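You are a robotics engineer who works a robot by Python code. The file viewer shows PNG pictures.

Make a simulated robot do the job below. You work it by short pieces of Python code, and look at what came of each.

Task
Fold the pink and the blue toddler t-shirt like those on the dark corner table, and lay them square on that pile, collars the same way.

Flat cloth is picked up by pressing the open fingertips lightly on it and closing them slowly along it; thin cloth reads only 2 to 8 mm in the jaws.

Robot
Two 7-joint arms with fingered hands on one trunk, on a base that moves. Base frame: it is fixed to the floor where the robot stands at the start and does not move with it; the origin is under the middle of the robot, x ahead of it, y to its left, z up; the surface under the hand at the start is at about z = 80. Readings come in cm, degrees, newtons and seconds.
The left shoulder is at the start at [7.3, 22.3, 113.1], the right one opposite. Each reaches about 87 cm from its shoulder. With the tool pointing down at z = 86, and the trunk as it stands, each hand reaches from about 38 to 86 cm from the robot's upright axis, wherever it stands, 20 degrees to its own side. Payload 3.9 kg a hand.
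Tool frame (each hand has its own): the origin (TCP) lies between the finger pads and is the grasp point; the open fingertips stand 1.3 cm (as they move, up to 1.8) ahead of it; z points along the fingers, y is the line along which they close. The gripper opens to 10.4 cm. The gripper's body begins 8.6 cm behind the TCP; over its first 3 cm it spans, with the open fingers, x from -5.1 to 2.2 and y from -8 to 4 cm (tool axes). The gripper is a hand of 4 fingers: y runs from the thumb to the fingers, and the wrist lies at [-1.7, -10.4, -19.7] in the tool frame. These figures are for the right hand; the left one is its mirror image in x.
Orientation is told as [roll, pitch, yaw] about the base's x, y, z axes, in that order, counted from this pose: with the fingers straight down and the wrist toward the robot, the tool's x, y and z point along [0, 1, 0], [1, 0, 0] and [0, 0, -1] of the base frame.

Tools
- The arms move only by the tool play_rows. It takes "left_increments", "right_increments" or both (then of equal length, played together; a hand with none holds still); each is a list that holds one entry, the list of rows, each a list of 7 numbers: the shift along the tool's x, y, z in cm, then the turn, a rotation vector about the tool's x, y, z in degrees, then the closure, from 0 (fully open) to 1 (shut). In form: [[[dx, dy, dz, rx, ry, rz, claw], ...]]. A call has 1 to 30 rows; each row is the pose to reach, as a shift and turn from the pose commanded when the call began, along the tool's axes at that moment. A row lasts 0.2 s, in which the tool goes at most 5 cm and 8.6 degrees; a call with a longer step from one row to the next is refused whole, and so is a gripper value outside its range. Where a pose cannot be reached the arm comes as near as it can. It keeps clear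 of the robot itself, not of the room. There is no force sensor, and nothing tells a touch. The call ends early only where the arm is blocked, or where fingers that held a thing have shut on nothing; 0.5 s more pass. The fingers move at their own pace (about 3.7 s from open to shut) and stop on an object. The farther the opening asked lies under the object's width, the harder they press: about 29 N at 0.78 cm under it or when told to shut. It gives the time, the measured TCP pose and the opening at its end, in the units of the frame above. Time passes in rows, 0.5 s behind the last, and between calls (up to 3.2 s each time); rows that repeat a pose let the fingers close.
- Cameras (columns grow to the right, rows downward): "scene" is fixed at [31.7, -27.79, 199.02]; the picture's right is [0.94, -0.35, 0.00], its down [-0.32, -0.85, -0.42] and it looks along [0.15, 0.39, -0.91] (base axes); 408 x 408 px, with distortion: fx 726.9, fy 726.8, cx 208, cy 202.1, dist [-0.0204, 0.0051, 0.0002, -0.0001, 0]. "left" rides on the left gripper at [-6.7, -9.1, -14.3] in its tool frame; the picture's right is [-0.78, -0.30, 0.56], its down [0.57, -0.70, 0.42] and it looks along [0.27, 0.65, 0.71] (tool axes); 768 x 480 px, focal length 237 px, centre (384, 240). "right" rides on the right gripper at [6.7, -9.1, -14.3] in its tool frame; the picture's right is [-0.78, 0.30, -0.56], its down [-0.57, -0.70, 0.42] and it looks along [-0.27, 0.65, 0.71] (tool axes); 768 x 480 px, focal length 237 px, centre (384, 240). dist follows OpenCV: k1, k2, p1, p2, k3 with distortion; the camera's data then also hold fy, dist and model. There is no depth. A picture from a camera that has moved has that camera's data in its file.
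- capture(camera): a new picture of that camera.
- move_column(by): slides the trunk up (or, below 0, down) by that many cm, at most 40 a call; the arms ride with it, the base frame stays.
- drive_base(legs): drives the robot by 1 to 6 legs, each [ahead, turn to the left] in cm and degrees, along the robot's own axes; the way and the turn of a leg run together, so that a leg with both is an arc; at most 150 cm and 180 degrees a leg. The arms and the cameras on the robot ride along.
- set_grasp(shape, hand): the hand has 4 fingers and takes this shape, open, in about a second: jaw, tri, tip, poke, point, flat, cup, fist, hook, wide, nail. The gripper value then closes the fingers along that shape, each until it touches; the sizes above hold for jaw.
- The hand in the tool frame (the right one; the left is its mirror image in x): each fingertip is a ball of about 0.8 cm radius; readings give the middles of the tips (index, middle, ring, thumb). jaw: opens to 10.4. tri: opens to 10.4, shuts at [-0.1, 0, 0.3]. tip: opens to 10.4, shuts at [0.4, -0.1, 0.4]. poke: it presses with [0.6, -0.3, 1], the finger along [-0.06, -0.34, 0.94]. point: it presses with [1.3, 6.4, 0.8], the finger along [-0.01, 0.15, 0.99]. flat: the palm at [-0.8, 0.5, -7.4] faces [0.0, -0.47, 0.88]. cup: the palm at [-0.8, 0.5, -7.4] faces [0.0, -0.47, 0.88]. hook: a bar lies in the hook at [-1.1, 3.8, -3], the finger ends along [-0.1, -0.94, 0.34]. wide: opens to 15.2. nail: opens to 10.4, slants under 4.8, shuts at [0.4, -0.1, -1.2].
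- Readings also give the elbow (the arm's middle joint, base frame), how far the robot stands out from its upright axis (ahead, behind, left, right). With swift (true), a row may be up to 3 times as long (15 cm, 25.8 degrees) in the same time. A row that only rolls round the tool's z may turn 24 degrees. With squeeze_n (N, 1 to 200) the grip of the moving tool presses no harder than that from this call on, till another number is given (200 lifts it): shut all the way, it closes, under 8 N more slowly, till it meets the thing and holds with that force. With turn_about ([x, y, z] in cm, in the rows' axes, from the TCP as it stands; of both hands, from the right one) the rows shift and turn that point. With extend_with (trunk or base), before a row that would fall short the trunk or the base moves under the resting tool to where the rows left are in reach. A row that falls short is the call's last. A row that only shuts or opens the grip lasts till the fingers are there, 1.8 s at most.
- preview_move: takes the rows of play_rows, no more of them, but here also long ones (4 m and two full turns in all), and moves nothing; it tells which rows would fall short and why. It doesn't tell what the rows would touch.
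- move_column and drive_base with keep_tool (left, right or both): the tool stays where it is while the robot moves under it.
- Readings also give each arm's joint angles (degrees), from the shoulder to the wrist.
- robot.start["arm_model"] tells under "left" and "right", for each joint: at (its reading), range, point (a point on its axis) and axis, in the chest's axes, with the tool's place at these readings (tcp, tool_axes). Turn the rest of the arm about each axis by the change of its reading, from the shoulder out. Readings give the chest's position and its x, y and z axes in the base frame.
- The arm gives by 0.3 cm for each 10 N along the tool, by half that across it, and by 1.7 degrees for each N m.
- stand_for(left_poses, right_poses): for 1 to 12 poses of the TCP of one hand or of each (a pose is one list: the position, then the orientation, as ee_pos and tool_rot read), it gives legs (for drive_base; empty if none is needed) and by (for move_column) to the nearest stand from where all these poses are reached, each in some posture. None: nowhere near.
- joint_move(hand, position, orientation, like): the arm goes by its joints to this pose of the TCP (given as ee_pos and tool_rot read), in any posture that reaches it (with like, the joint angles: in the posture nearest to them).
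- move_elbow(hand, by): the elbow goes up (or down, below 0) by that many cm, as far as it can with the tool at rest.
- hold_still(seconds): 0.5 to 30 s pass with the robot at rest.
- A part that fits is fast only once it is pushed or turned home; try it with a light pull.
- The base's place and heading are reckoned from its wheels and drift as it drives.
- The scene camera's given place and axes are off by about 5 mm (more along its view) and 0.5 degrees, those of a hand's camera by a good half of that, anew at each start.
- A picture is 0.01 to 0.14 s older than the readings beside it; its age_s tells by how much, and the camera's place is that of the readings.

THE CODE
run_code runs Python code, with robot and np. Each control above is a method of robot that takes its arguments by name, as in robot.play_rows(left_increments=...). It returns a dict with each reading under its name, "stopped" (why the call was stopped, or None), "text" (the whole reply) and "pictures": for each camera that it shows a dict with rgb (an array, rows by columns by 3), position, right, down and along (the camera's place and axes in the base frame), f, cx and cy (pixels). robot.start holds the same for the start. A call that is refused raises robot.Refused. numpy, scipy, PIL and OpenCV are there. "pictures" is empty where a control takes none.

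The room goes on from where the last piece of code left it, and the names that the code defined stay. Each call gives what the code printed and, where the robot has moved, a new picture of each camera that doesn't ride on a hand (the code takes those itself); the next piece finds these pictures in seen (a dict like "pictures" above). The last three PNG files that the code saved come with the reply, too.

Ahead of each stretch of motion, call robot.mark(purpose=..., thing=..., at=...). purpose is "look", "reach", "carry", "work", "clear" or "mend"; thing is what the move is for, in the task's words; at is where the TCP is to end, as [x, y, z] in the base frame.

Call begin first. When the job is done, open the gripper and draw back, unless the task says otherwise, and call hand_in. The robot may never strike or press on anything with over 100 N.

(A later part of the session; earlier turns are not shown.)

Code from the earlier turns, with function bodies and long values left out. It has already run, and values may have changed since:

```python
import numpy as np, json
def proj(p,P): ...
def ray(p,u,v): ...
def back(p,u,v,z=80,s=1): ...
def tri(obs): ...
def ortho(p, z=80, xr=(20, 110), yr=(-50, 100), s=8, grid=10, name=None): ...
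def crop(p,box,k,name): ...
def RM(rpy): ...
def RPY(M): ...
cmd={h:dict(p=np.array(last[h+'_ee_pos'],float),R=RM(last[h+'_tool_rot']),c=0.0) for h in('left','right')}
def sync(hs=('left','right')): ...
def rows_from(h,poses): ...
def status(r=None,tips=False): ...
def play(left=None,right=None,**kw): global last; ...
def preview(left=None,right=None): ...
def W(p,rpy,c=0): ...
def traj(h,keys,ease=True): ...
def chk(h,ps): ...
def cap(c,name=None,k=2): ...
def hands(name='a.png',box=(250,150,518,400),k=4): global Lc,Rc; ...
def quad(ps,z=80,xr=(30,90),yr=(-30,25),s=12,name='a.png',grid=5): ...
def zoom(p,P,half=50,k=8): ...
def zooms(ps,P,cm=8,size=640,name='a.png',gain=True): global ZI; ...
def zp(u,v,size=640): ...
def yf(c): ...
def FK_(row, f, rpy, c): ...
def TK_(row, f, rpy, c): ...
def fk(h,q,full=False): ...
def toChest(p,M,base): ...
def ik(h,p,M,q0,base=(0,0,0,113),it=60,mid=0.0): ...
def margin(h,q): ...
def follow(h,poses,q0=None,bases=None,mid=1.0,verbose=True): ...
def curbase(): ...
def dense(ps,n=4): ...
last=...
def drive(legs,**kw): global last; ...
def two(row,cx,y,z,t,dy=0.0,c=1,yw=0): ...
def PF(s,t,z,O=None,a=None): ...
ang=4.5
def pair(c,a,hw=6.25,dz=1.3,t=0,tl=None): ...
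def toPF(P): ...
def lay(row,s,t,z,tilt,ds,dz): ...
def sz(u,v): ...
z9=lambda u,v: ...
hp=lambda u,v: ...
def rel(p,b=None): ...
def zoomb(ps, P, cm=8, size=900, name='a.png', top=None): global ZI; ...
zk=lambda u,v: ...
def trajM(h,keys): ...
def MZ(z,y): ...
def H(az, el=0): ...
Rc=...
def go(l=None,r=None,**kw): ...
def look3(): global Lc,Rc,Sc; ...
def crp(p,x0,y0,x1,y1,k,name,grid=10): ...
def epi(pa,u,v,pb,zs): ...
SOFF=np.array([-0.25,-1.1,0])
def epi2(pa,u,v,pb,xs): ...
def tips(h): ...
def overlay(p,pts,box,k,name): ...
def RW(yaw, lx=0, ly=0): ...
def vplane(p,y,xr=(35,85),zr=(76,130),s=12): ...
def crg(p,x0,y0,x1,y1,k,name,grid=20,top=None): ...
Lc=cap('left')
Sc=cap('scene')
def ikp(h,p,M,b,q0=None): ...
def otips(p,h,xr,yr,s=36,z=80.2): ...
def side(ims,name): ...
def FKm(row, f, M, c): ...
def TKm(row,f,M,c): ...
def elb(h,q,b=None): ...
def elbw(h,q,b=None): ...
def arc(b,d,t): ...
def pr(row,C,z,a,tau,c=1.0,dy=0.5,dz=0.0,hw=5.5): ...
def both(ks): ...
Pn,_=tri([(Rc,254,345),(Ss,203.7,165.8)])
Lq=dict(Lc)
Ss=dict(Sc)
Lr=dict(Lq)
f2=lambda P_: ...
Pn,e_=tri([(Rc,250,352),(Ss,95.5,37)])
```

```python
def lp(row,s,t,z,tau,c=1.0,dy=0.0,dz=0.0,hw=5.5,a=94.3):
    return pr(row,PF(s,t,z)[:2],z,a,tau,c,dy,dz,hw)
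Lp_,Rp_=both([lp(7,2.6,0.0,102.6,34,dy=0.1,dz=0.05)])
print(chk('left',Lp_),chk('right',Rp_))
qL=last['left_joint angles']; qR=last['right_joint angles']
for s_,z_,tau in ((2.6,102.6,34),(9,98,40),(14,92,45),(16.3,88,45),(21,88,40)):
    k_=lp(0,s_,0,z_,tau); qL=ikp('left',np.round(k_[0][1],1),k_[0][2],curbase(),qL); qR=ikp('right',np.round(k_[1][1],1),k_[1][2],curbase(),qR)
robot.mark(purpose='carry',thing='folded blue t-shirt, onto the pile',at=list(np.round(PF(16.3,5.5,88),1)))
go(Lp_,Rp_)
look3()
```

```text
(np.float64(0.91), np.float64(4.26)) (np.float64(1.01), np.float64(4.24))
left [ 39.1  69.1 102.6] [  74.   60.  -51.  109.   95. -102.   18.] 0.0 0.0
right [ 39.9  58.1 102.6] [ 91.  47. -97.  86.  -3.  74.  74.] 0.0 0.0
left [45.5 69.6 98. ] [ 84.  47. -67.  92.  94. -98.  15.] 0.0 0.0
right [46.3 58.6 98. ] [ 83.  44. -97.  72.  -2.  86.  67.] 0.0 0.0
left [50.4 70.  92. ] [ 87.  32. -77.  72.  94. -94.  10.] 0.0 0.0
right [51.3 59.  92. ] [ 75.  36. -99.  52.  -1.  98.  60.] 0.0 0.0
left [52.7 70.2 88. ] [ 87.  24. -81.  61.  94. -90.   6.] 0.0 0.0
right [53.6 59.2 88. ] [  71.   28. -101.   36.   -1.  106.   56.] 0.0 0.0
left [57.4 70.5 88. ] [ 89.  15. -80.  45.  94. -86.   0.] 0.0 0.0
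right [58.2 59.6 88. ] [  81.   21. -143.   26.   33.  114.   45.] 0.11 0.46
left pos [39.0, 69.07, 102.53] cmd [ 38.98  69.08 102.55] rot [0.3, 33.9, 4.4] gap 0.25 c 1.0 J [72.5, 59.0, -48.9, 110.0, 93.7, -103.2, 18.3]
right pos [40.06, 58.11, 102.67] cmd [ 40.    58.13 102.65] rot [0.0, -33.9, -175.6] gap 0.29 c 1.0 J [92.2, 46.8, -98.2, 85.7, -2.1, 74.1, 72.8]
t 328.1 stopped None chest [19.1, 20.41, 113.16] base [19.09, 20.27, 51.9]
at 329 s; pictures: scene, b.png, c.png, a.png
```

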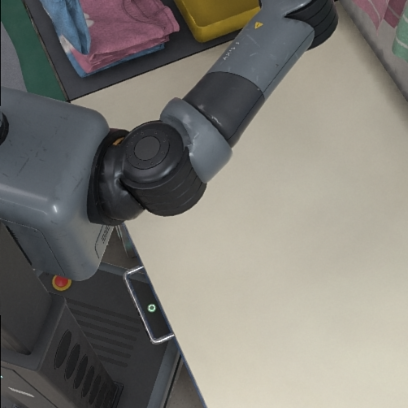

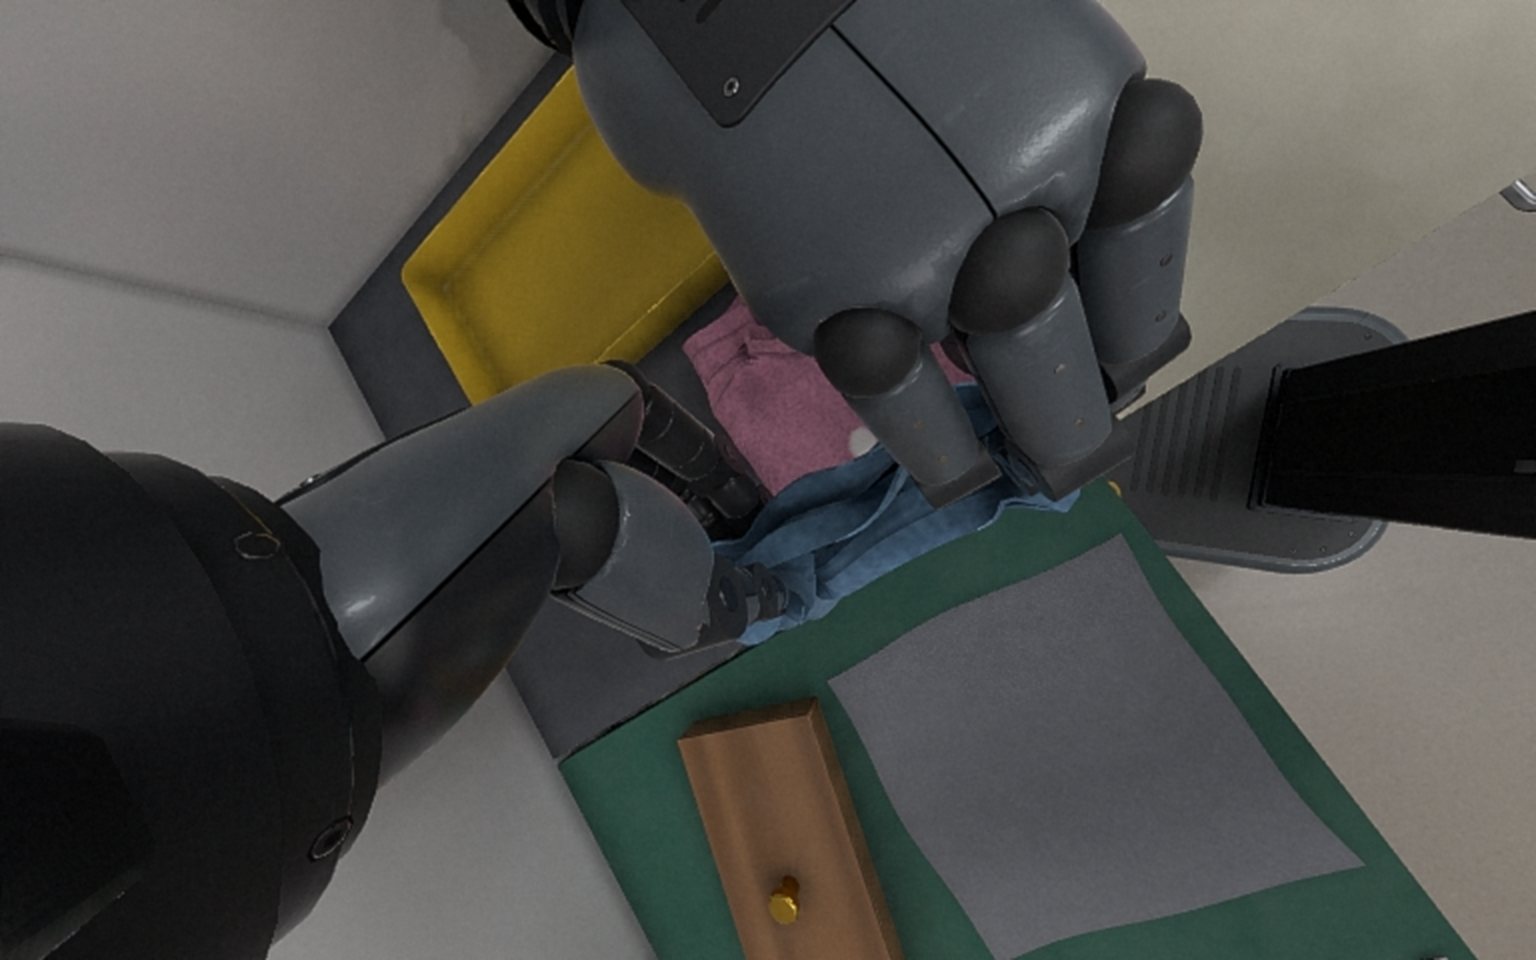

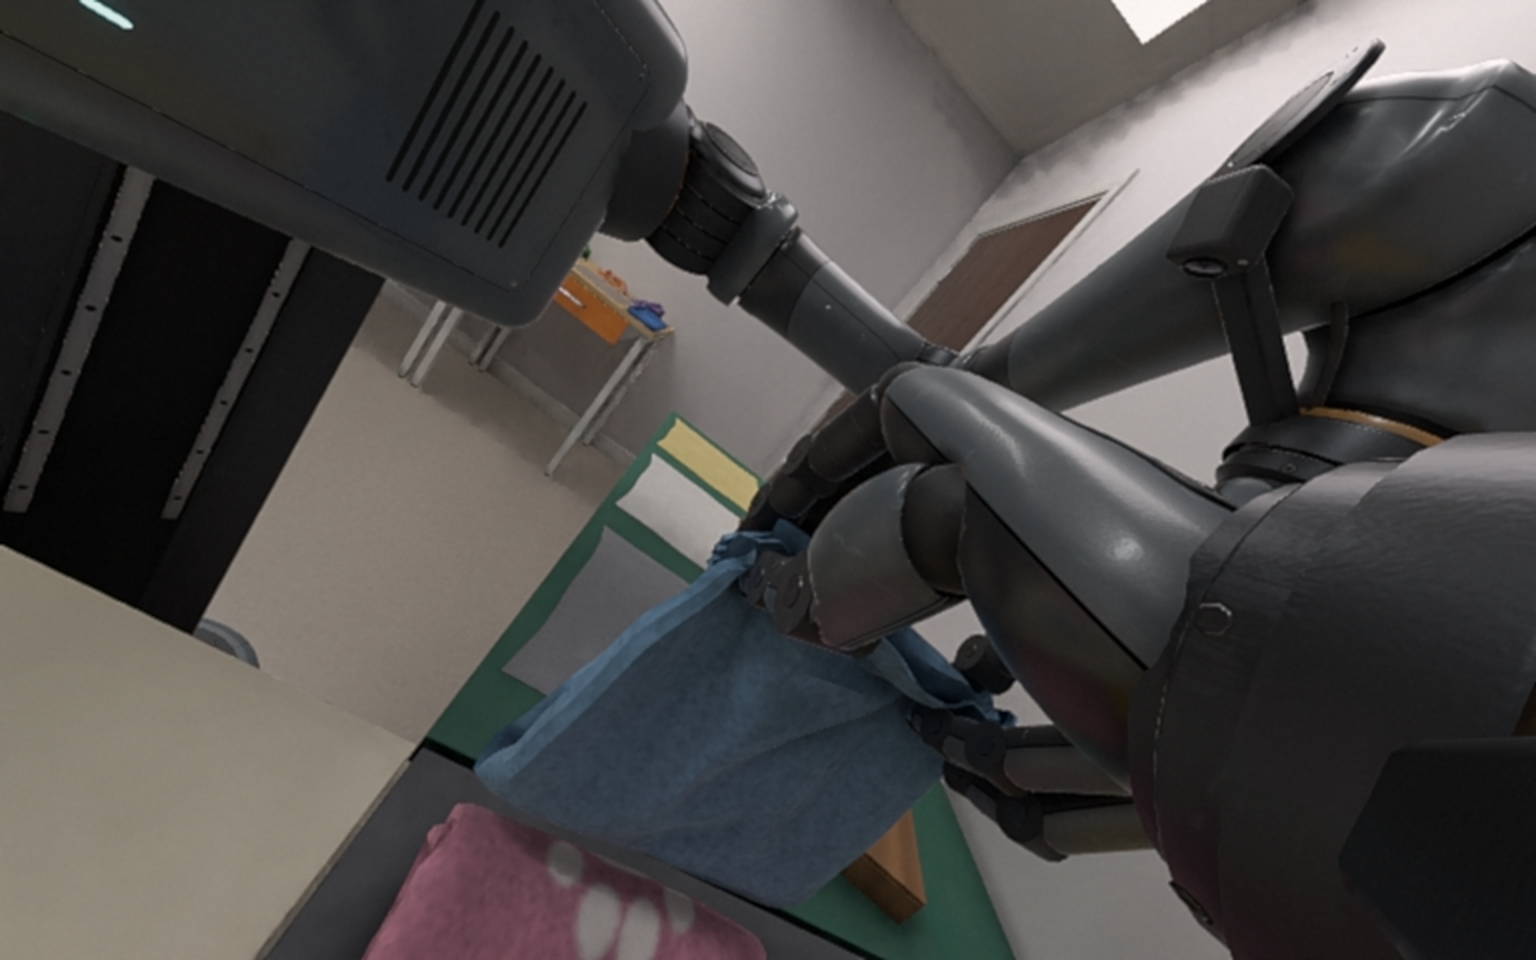

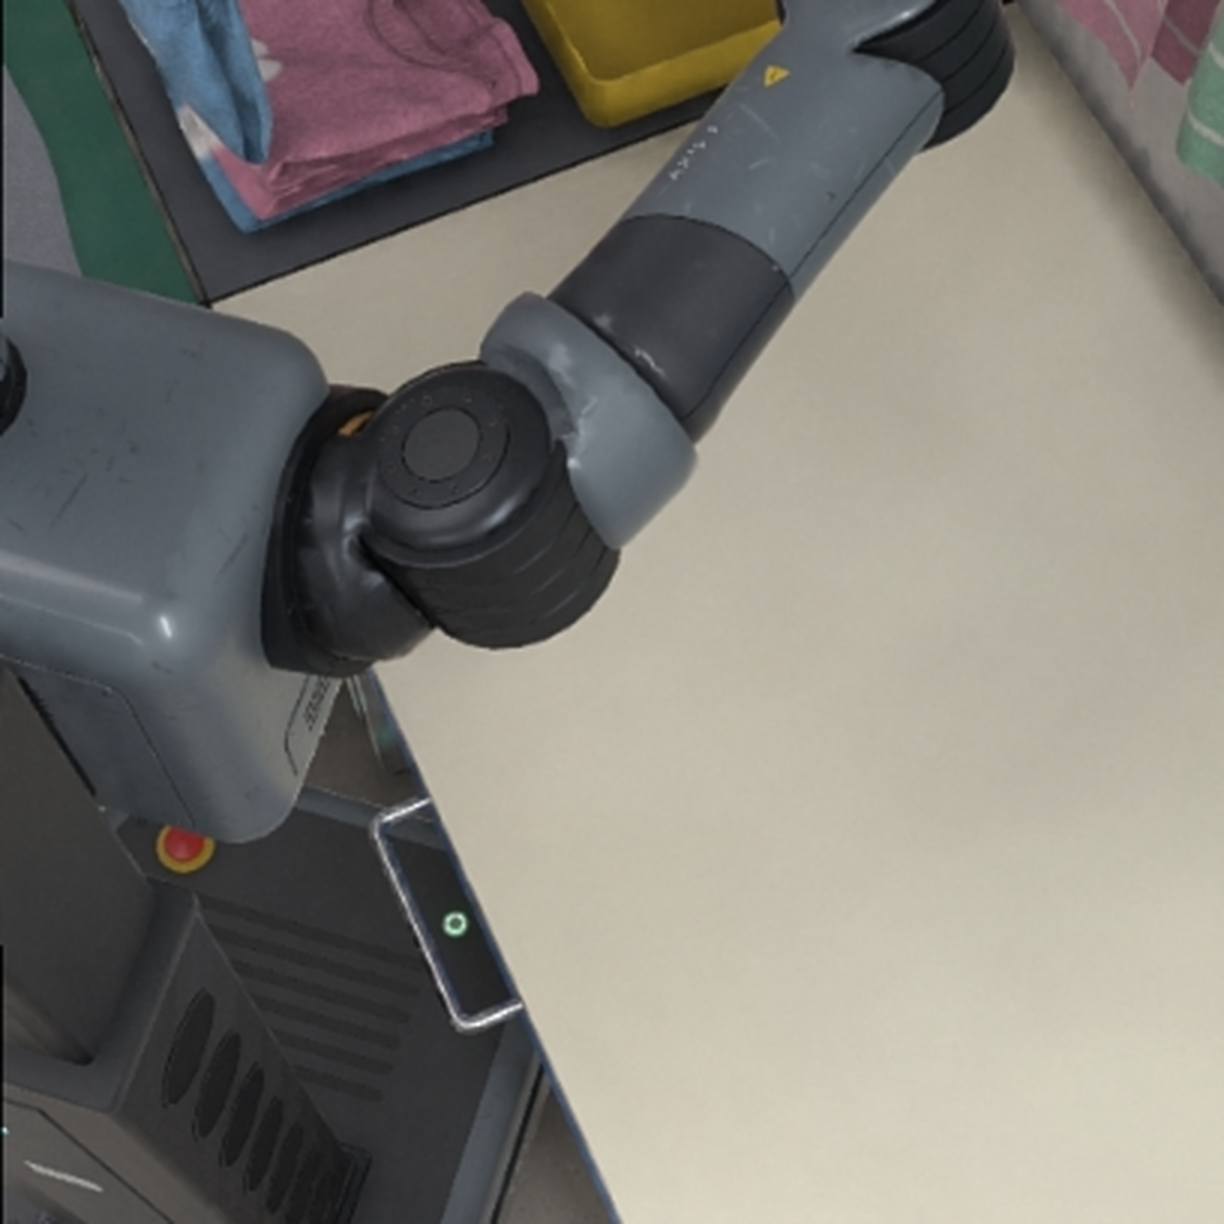

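```python
print(cmd)
look3()
```

```text
{'left': {'p': array([ 38.97988356,  69.08101401, 102.55      ]), 'R': array([[-7.49787268e-02,  8.26703942e-01, -5.57618850e-01],
       [ 9.97185134e-01,  6.21601817e-02, -4.19275720e-02],
       [ 1.66533454e-16, -5.59192903e-01, -8.29037573e-01]]), 'c': 1.0}, 'right': {'p': array([ 40.00408658,  58.12697329, 102.65      ]), 'R': array([[ 7.49787268e-02, -8.26703942e-01, -5.57618850e-01],
       [-9.97185134e-01, -6.21601817e-02, -4.19275720e-02],
       [ 1.11022302e-16,  5.59192903e-01, -8.29037573e-01]]), 'c': 1.0}}
at 329 s; pictures: b.png, c.png, a.png
```

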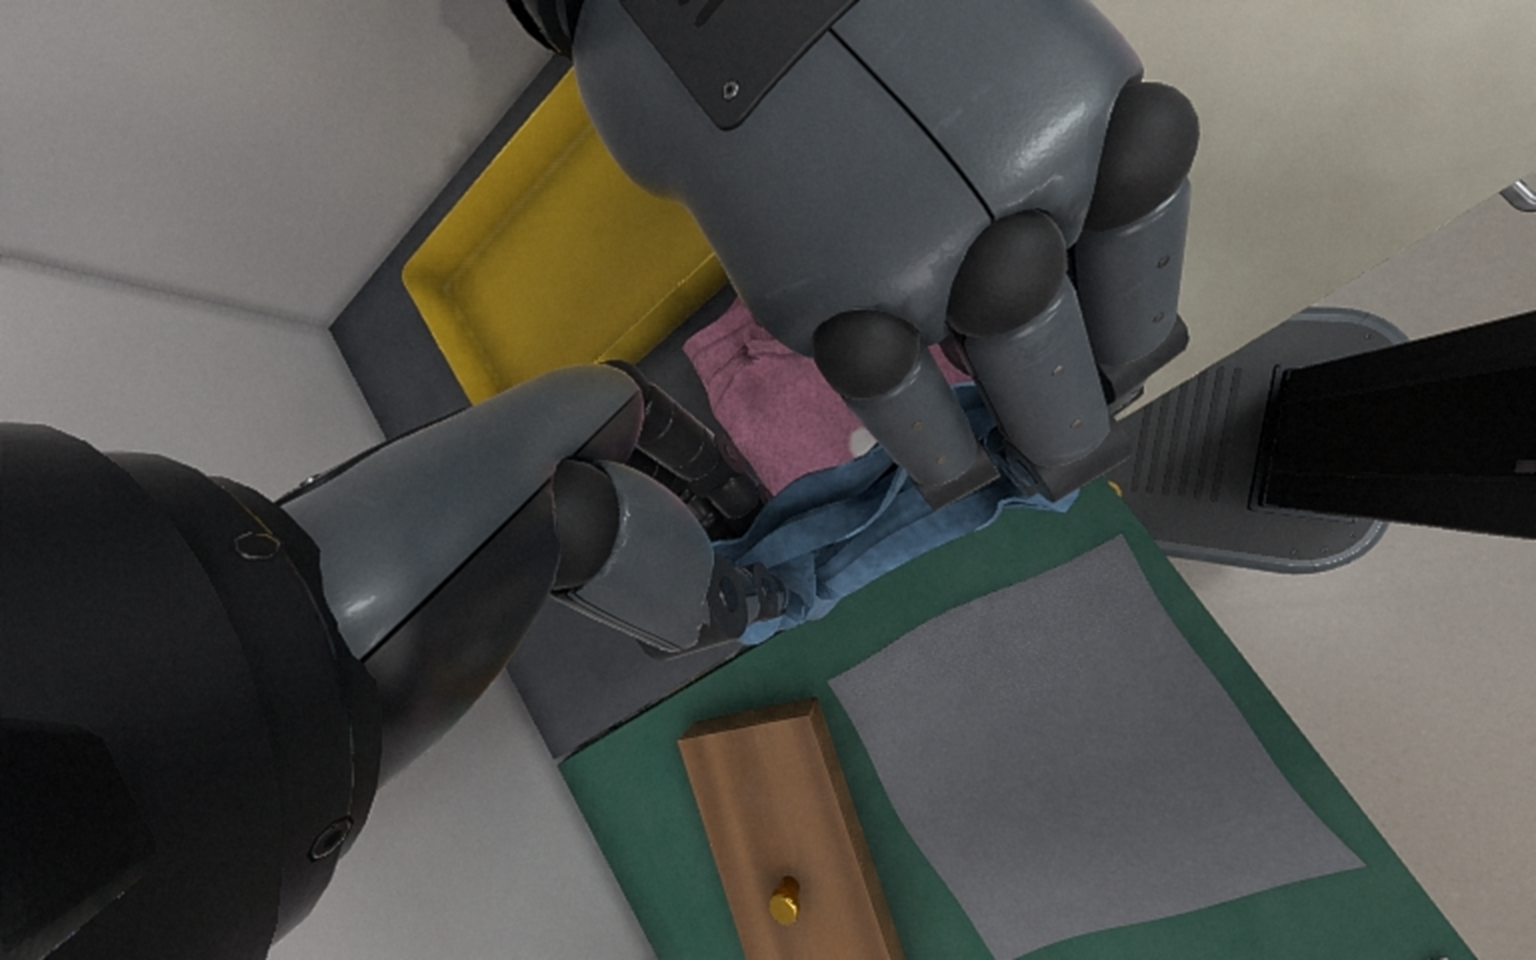

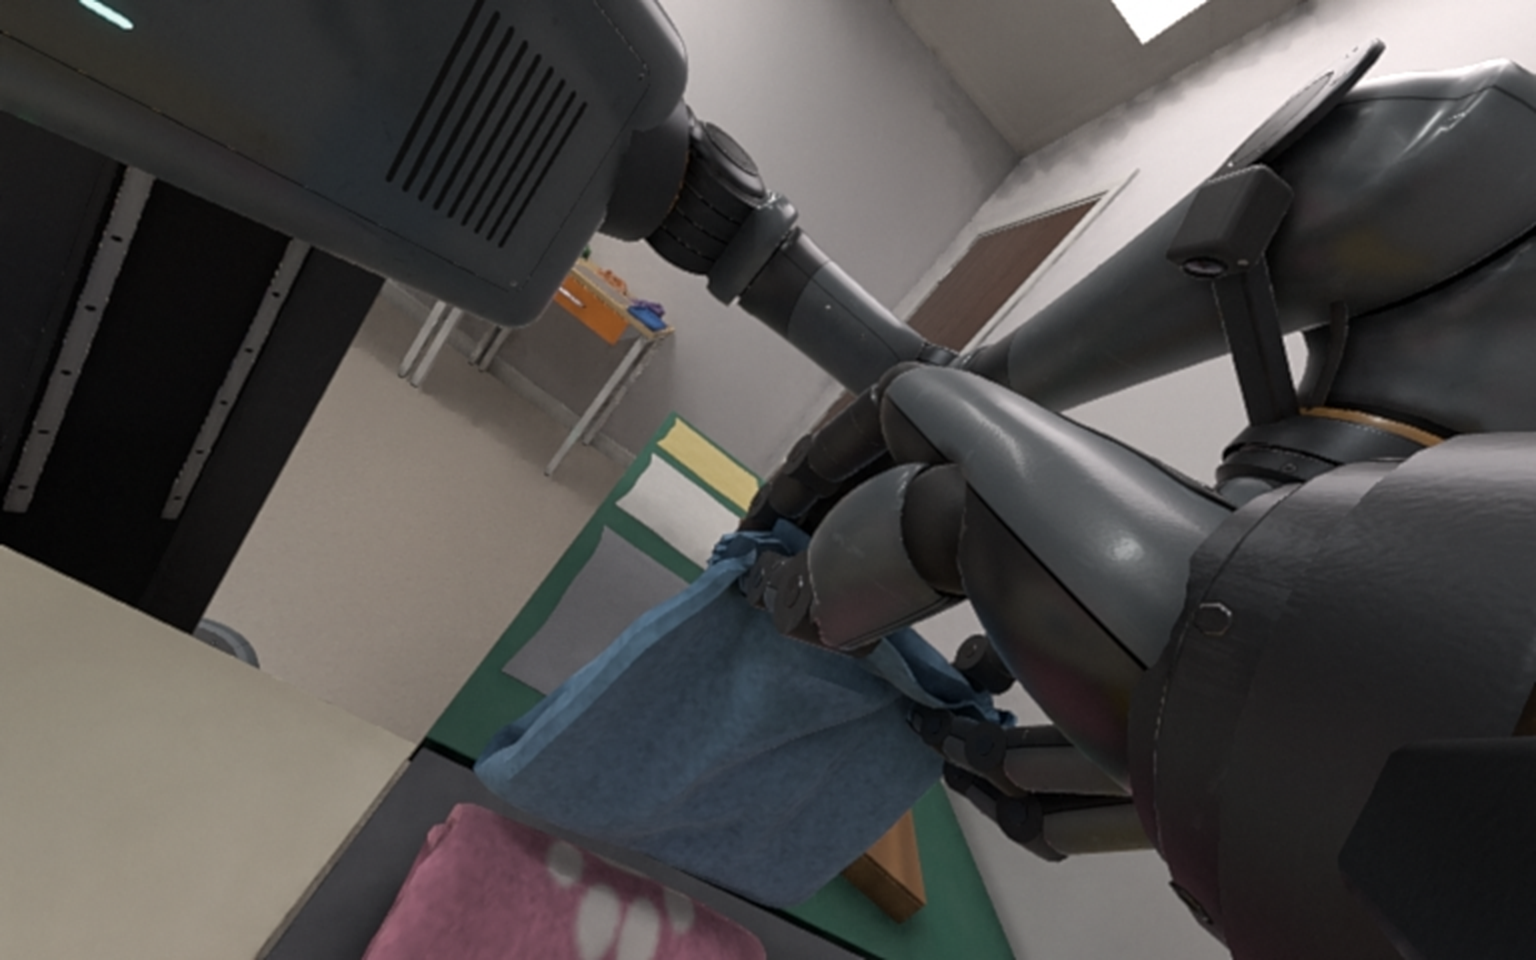

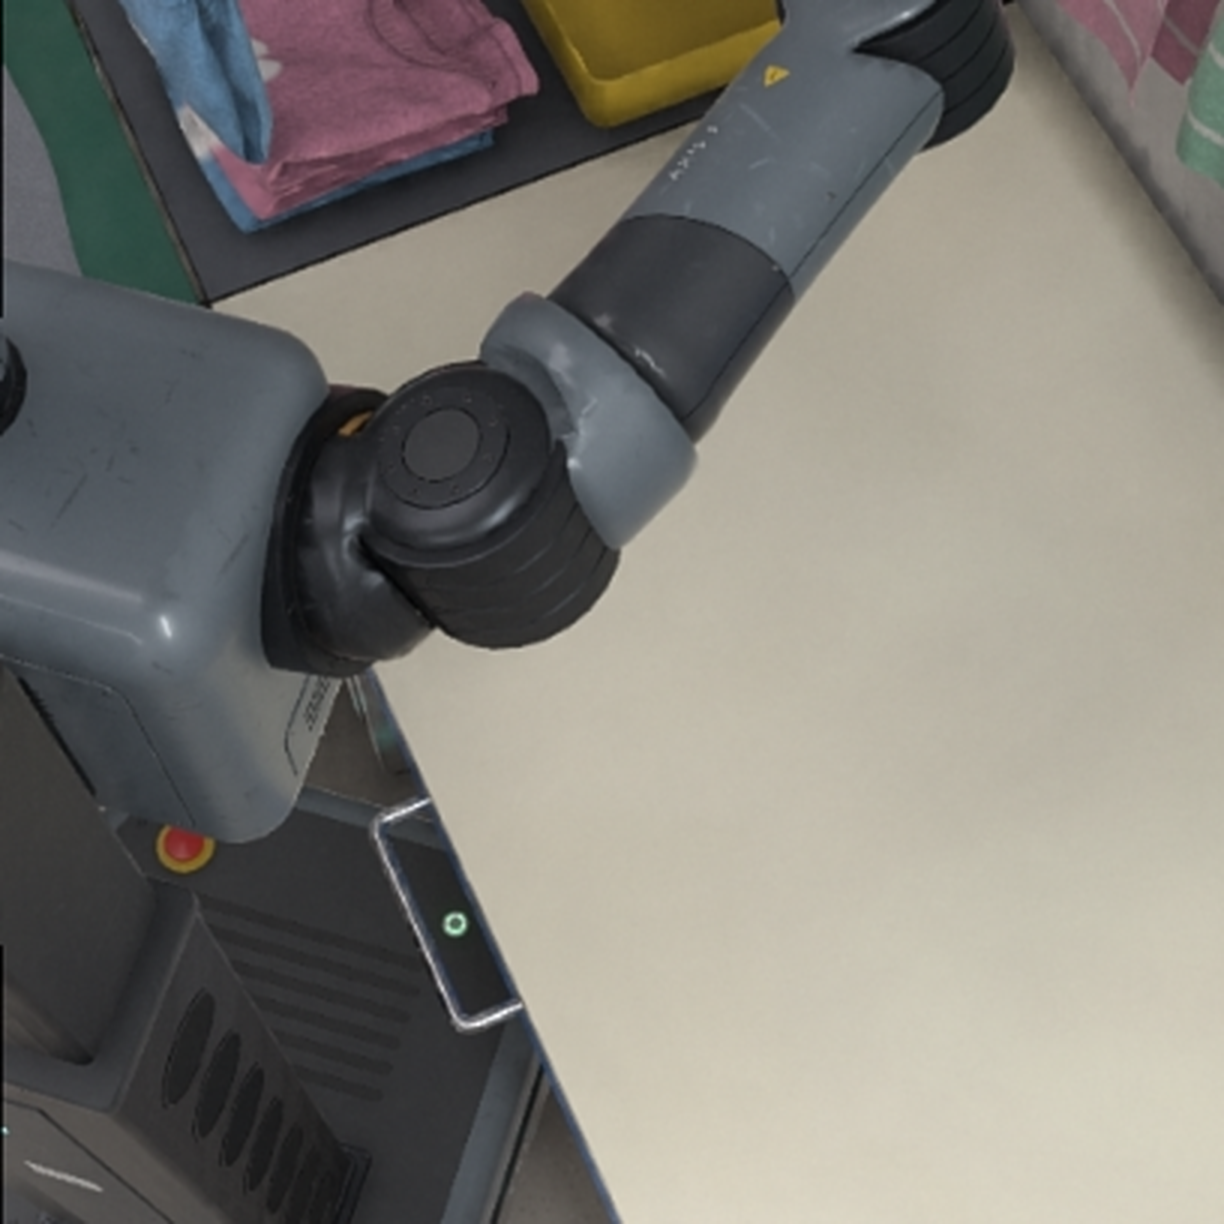

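```python
Ss=dict(Sc); Ss['position']=np.array(Sc['position'])+[1.38,-1.8,0]
crg(Rc,190,340,430,480,6,'b.png'); crg(Sc,30,0,190,100,8,'a.png')
X,e=tri([(Rc,238,384),(Ss,85,54)]); print(f2(X),e)
X,e=tri([(Rc,229,402),(Ss,88,66)]); print(f2(X),e)
```

```text
[ 2.9 -9.4 88.3] [np.float64(0.23), np.float64(0.23)]
[ 2.6 -9.3 85. ] [np.float64(0.23), np.float64(0.23)]
at 329 s; pictures: b.png, a.png
```

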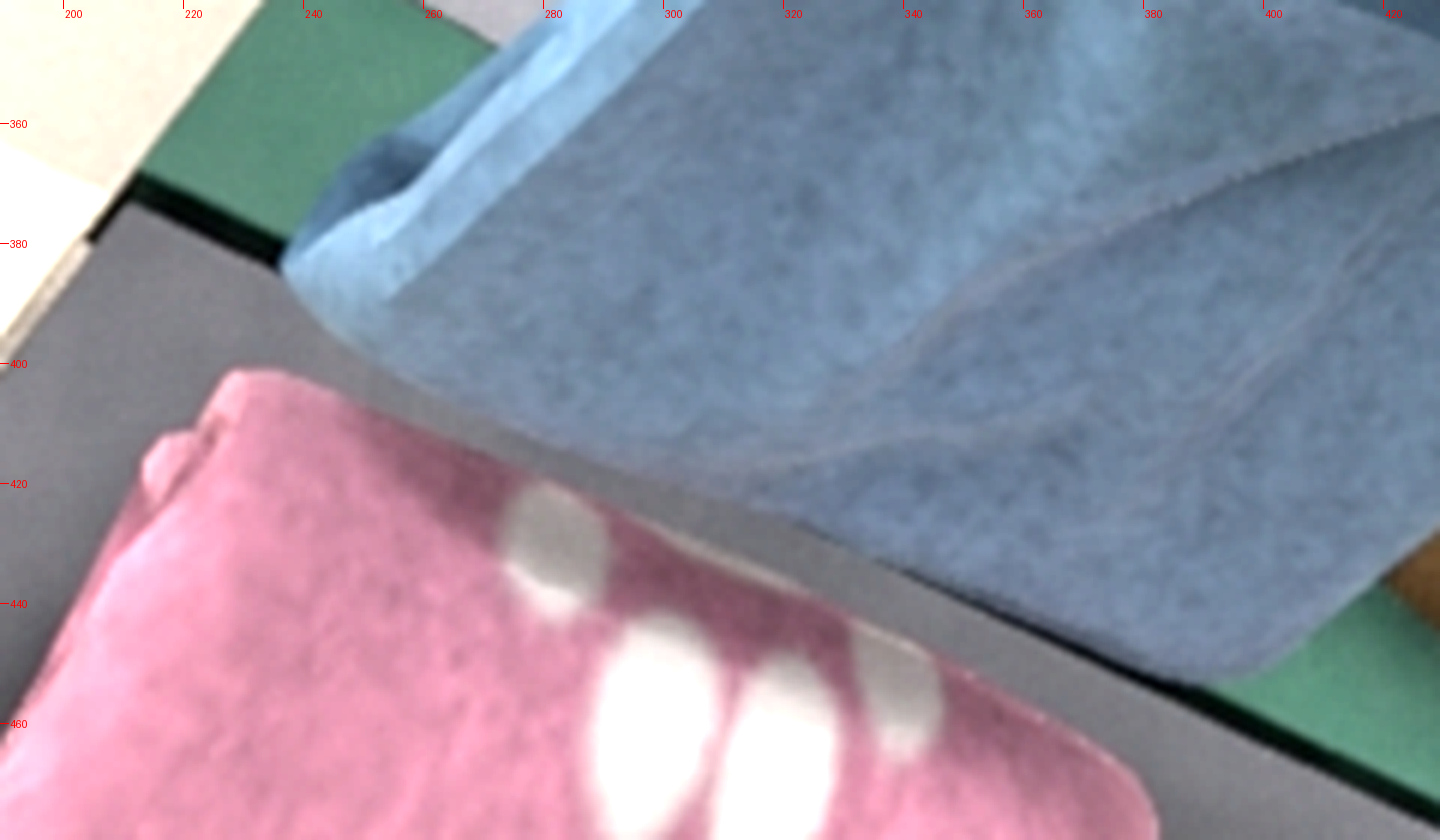

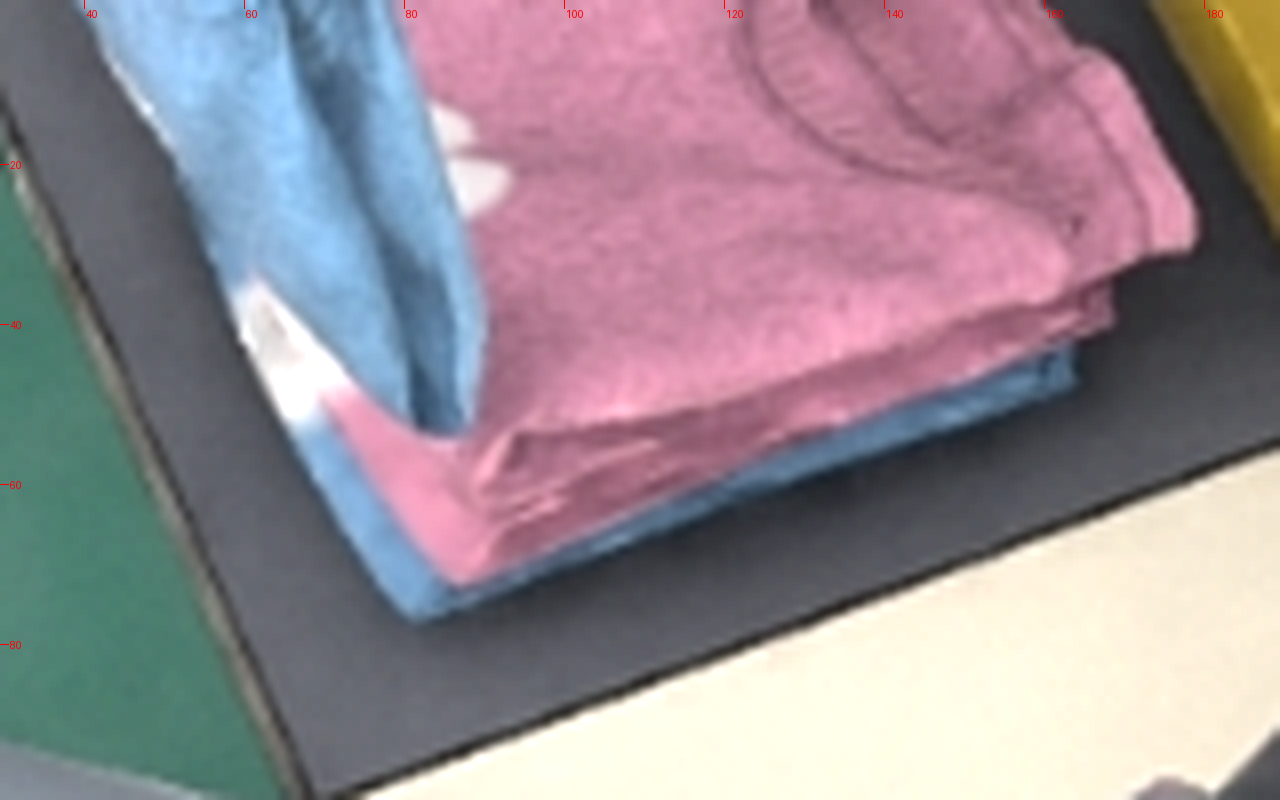

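```python
def ats(p,u,v,s):
    d=ray(p,u,v); a=np.radians(ang); n=np.array([np.cos(a),np.sin(a),0]); P0=PF(s,0,0)
    k=((P0-p['position'])@n)/(d@n); return f2(p['position']+k*d)
for s in (2.0,2.9,3.8):
    print(s,[ats(Rc,u,v,s) for u,v in ((238,384),(252,400),(290,417),(340,434),(388,453),(400,450),(425,428))])
    print('  pink',[ats(Rc,u,v,s) for u,v in ((229,402),(280,419),(340,444),(378,468),(382,476))])
print(f2(Rc['position']), f2(Lc['position']))
print(tips('left'),tips('right'))
```

```text
2.0 [array([ 2. , -9.4, 86.8]), array([ 2. , -7.5, 85.7]), array([ 2. , -3.4, 85.6]), array([ 2. ,  2.1, 86.1]), array([ 2. ,  8.4, 86.4]), array([ 2. ,  9.2, 87.5]), array([ 2. ,  9. , 91.7])]
  pink [array([ 2. , -9. , 84.3]), array([ 2. , -4. , 84.8]), array([ 2. ,  3. , 84.8]), array([ 2. ,  9.1, 83.6]), array([ 2. , 10.5, 82.7])]
2.9 [array([ 2.9, -9.6, 88.1]), array([ 2.9, -7.7, 87. ]), array([ 2.9, -3.9, 86.9]), array([ 2.9,  1.3, 87.4]), array([ 2.9,  7.2, 87.6]), array([ 2.9,  8. , 88.7]), array([ 2.9,  7.9, 92.7])]
  pink [array([ 2.9, -9.2, 85.7]), array([ 2.9, -4.5, 86.2]), array([ 2.9,  2.2, 86.2]), array([ 2.9,  7.9, 85.1]), array([ 2.9,  9.2, 84.2])]
3.8 [array([ 3.8, -9.7, 89.3]), array([ 3.8, -8. , 88.3]), array([ 3.8, -4.4, 88.2]), array([ 3.8,  0.5, 88.7]), array([ 3.8,  6.1, 88.9]), array([ 3.8,  6.8, 89.9]), array([ 3.8,  6.7, 93.7])]
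  pink [array([ 3.8, -9.4, 87.1]), array([ 3.8, -5. , 87.5]), array([ 3.8,  1.3, 87.5]), array([ 3.8,  6.7, 86.5]), array([ 3.8,  7.9, 85.7])]
[ 18.2 -12.3 109.4] [  3.   -1.3 119.4]
[array([ 39.70346408,  68.3536486 , 101.68113078]), array([ 39.58015686,  70.27080744, 101.44811299]), array([ 39.23448063,  72.08683951, 102.23623447]), array([ 38.12433022,  69.41524508, 102.77618747])] [array([ 38.75093741,  57.20690836, 102.9912174 ]), array([ 38.80549424,  59.13678172, 102.98770208]), array([ 39.47269546,  61.08370682, 102.76560931]), array([ 40.22132314,  58.21267918, 102.5445734 ])]
at 329 s; pictures: none, as the robot has not moved
```

```python
robot.mark(purpose='carry',thing='blue t-shirt onto the pile',at=[float(v) for v in PF(16.8,0,88)])
Lp_,Rp_=both([lp(4,3.3,0.1,100.6,35,1,0.1,0.05),lp(8,8.0,0.1,98.2,37,1,0.1,0.05),lp(13,13.3,0.1,93.2,39,1,0.1,0.05)])
print(chk('left',Lp_),chk('right',Rp_))
if go(Lp_,Rp_): look3()
```

```text
(np.float64(1.91), np.float64(0.56)) (np.float64(1.91), np.float64(0.56))
left pos [49.65, 69.99, 93.11] cmd [49.64 70.02 93.15] rot [-0.3, 39.0, 4.2] gap 0.25 c 1.0 J [76.3, 35.3, -61.4, 81.6, 82.4, -98.6, 12.2]
right pos [50.67, 59.07, 93.27] cmd [50.66 59.07 93.25] rot [0.3, -38.8, -175.9] gap 0.29 c 1.0 J [80.5, 39.4, -102.2, 59.5, -2.0, 92.5, 60.4]
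t 332.6 stopped None chest [19.11, 20.39, 113.16] base [19.08, 20.25, 51.9]
at 333 s; pictures: scene, b.png, c.png, a.png
```

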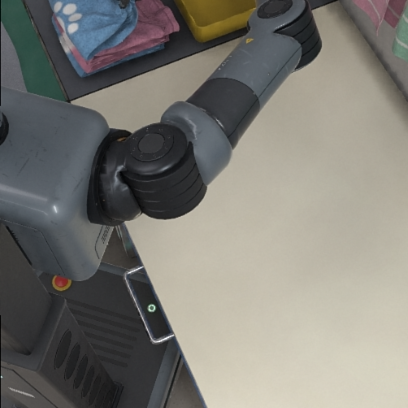

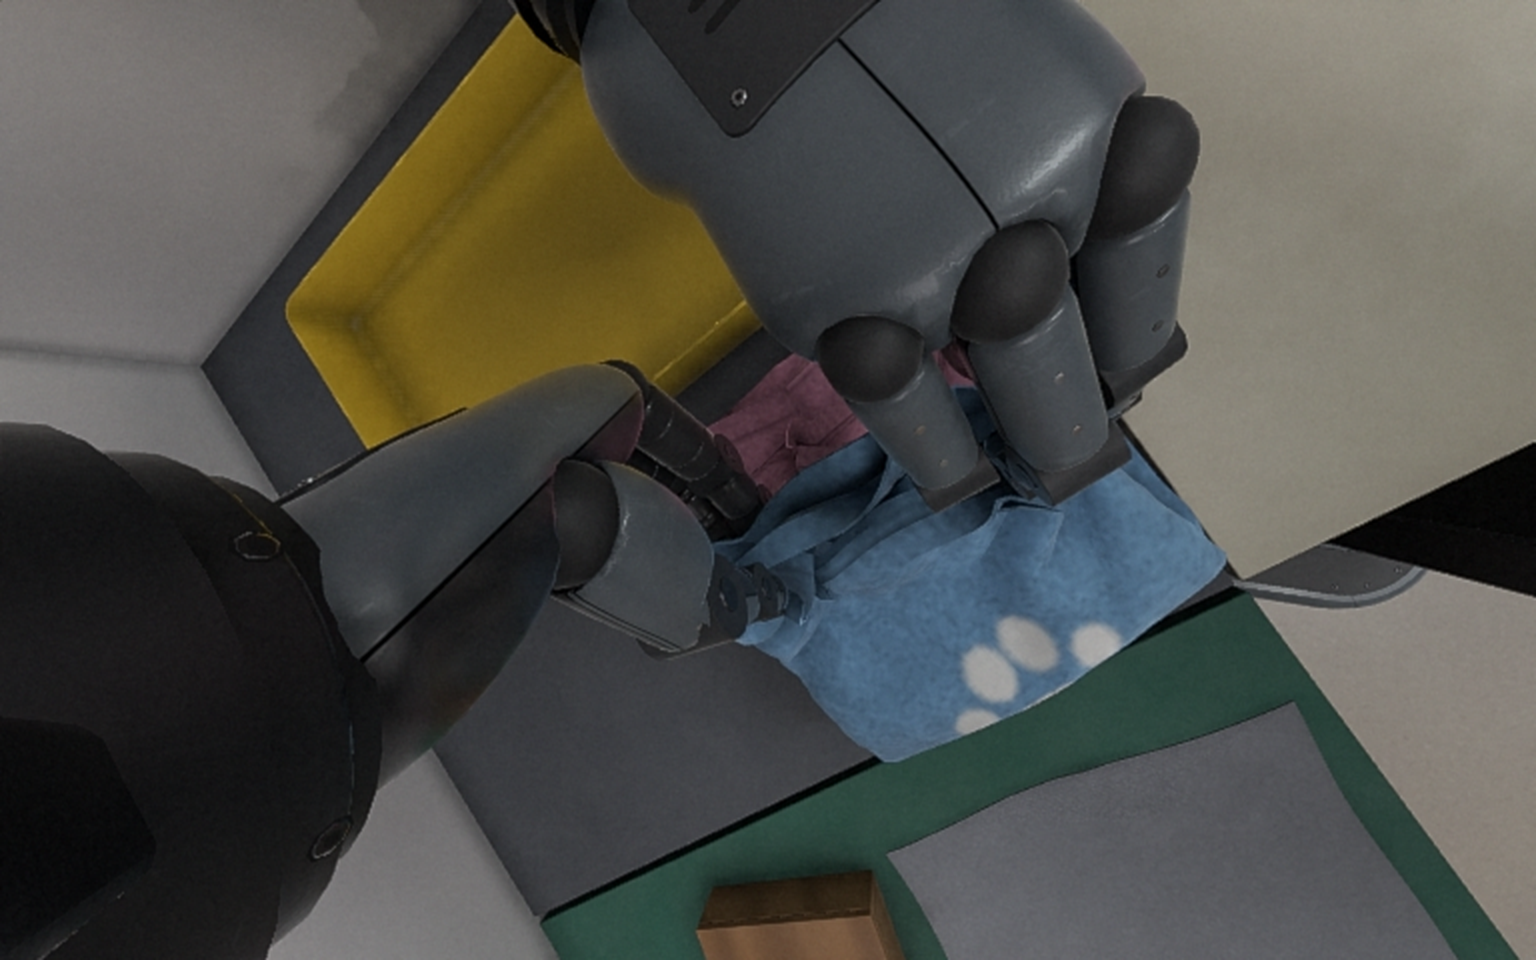

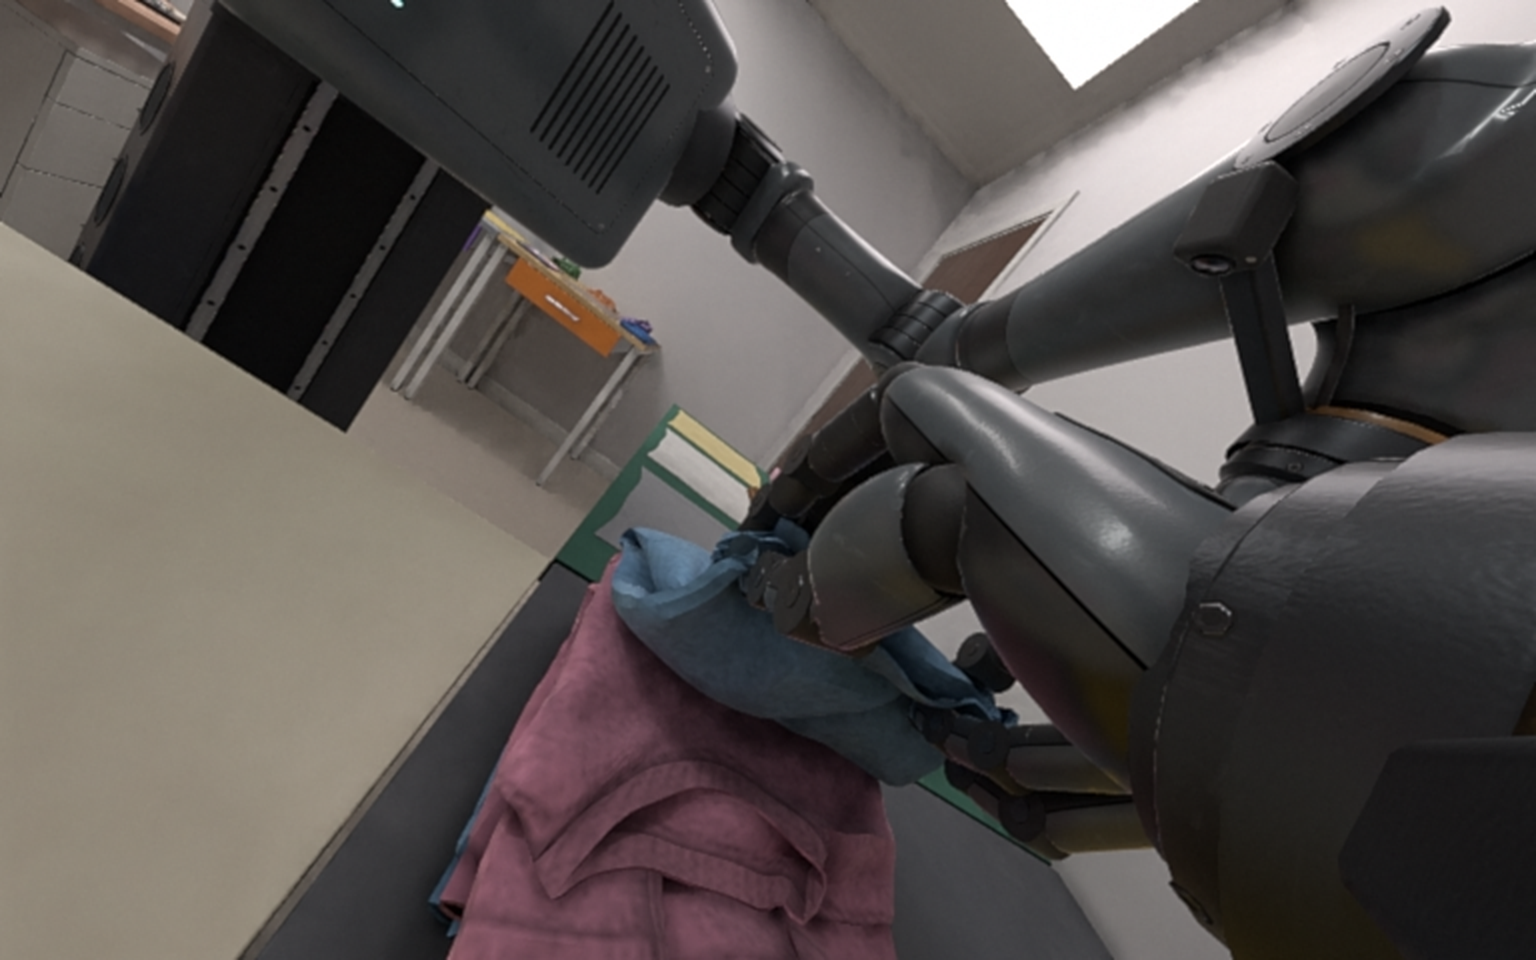

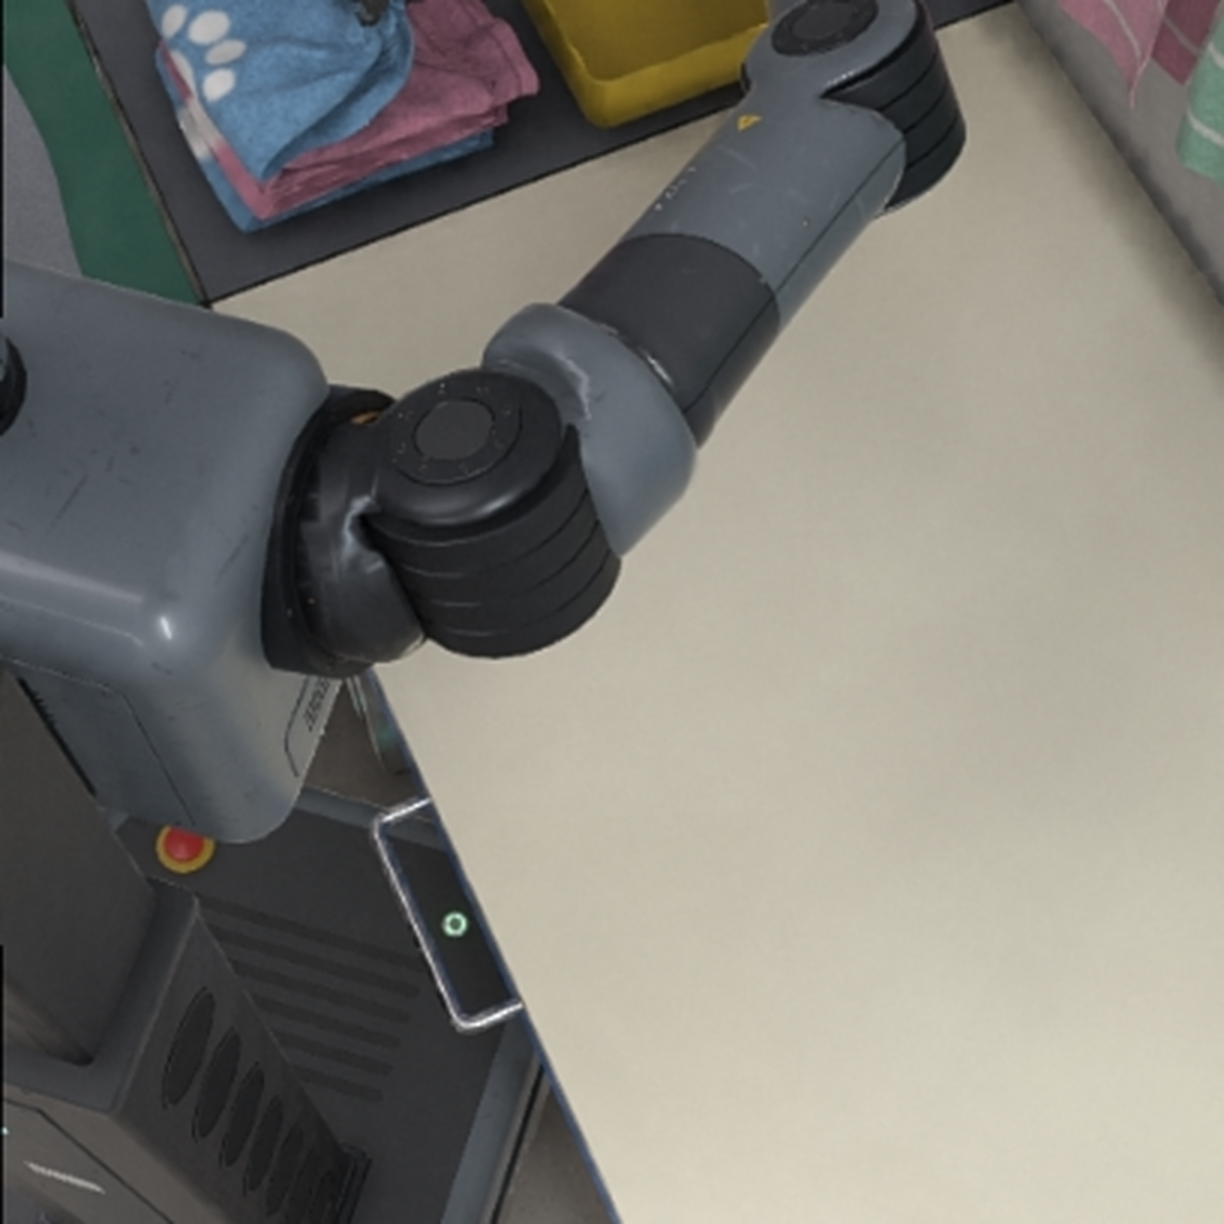

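```python
Ss=dict(Sc); Ss['position']=np.array(Sc['position'])+[1.38,-1.8,0]
crg(Rc,270,235,520,415,6,'b.png'); crg(Sc,30,0,190,100,8,'a.png'); crg(Lc,340,190,640,400,5,'c.png')
X,e=tri([(Rc,311,267),(Ss,87,60)]); print(f2(X),e)
Lq=dict(Lc); Lq['cx']=Lc['cx']-4; Lq['cy']=Lc['cy']-3; Lq['position']=np.array(Lc['position'])+[0.67,-0.94,0]
for z in (86.5,87.5,88.5):
    print(z,[f2(back(Lq,u,v,z)) for u,v in ((613,278),(562,324),(500,360),(445,381),(400,337))])
```

```text
[ 2.8 -9.6 86.9] [np.float64(0.02), np.float64(0.02)]
86.5 [array([  2.7, -10. ,  86.5]), array([ 1.2, -4.6, 86.5]), array([ 0.7,  1.8, 86.5]), array([ 1.2,  7.7, 86.5]), array([ 7.3,  8.9, 86.5])]
87.5 [array([ 3.3, -9.6, 87.5]), array([ 1.8, -4.5, 87.5]), array([ 1.3,  1.6, 87.5]), array([ 1.8,  7.2, 87.5]), array([ 7.7,  8.5, 87.5])]
88.5 [array([ 3.8, -9.3, 88.5]), array([ 2.4, -4.4, 88.5]), array([ 2. ,  1.4, 88.5]), array([ 2.4,  6.8, 88.5]), array([ 8. ,  8. , 88.5])]
at 333 s; pictures: b.png, a.png, c.png
```

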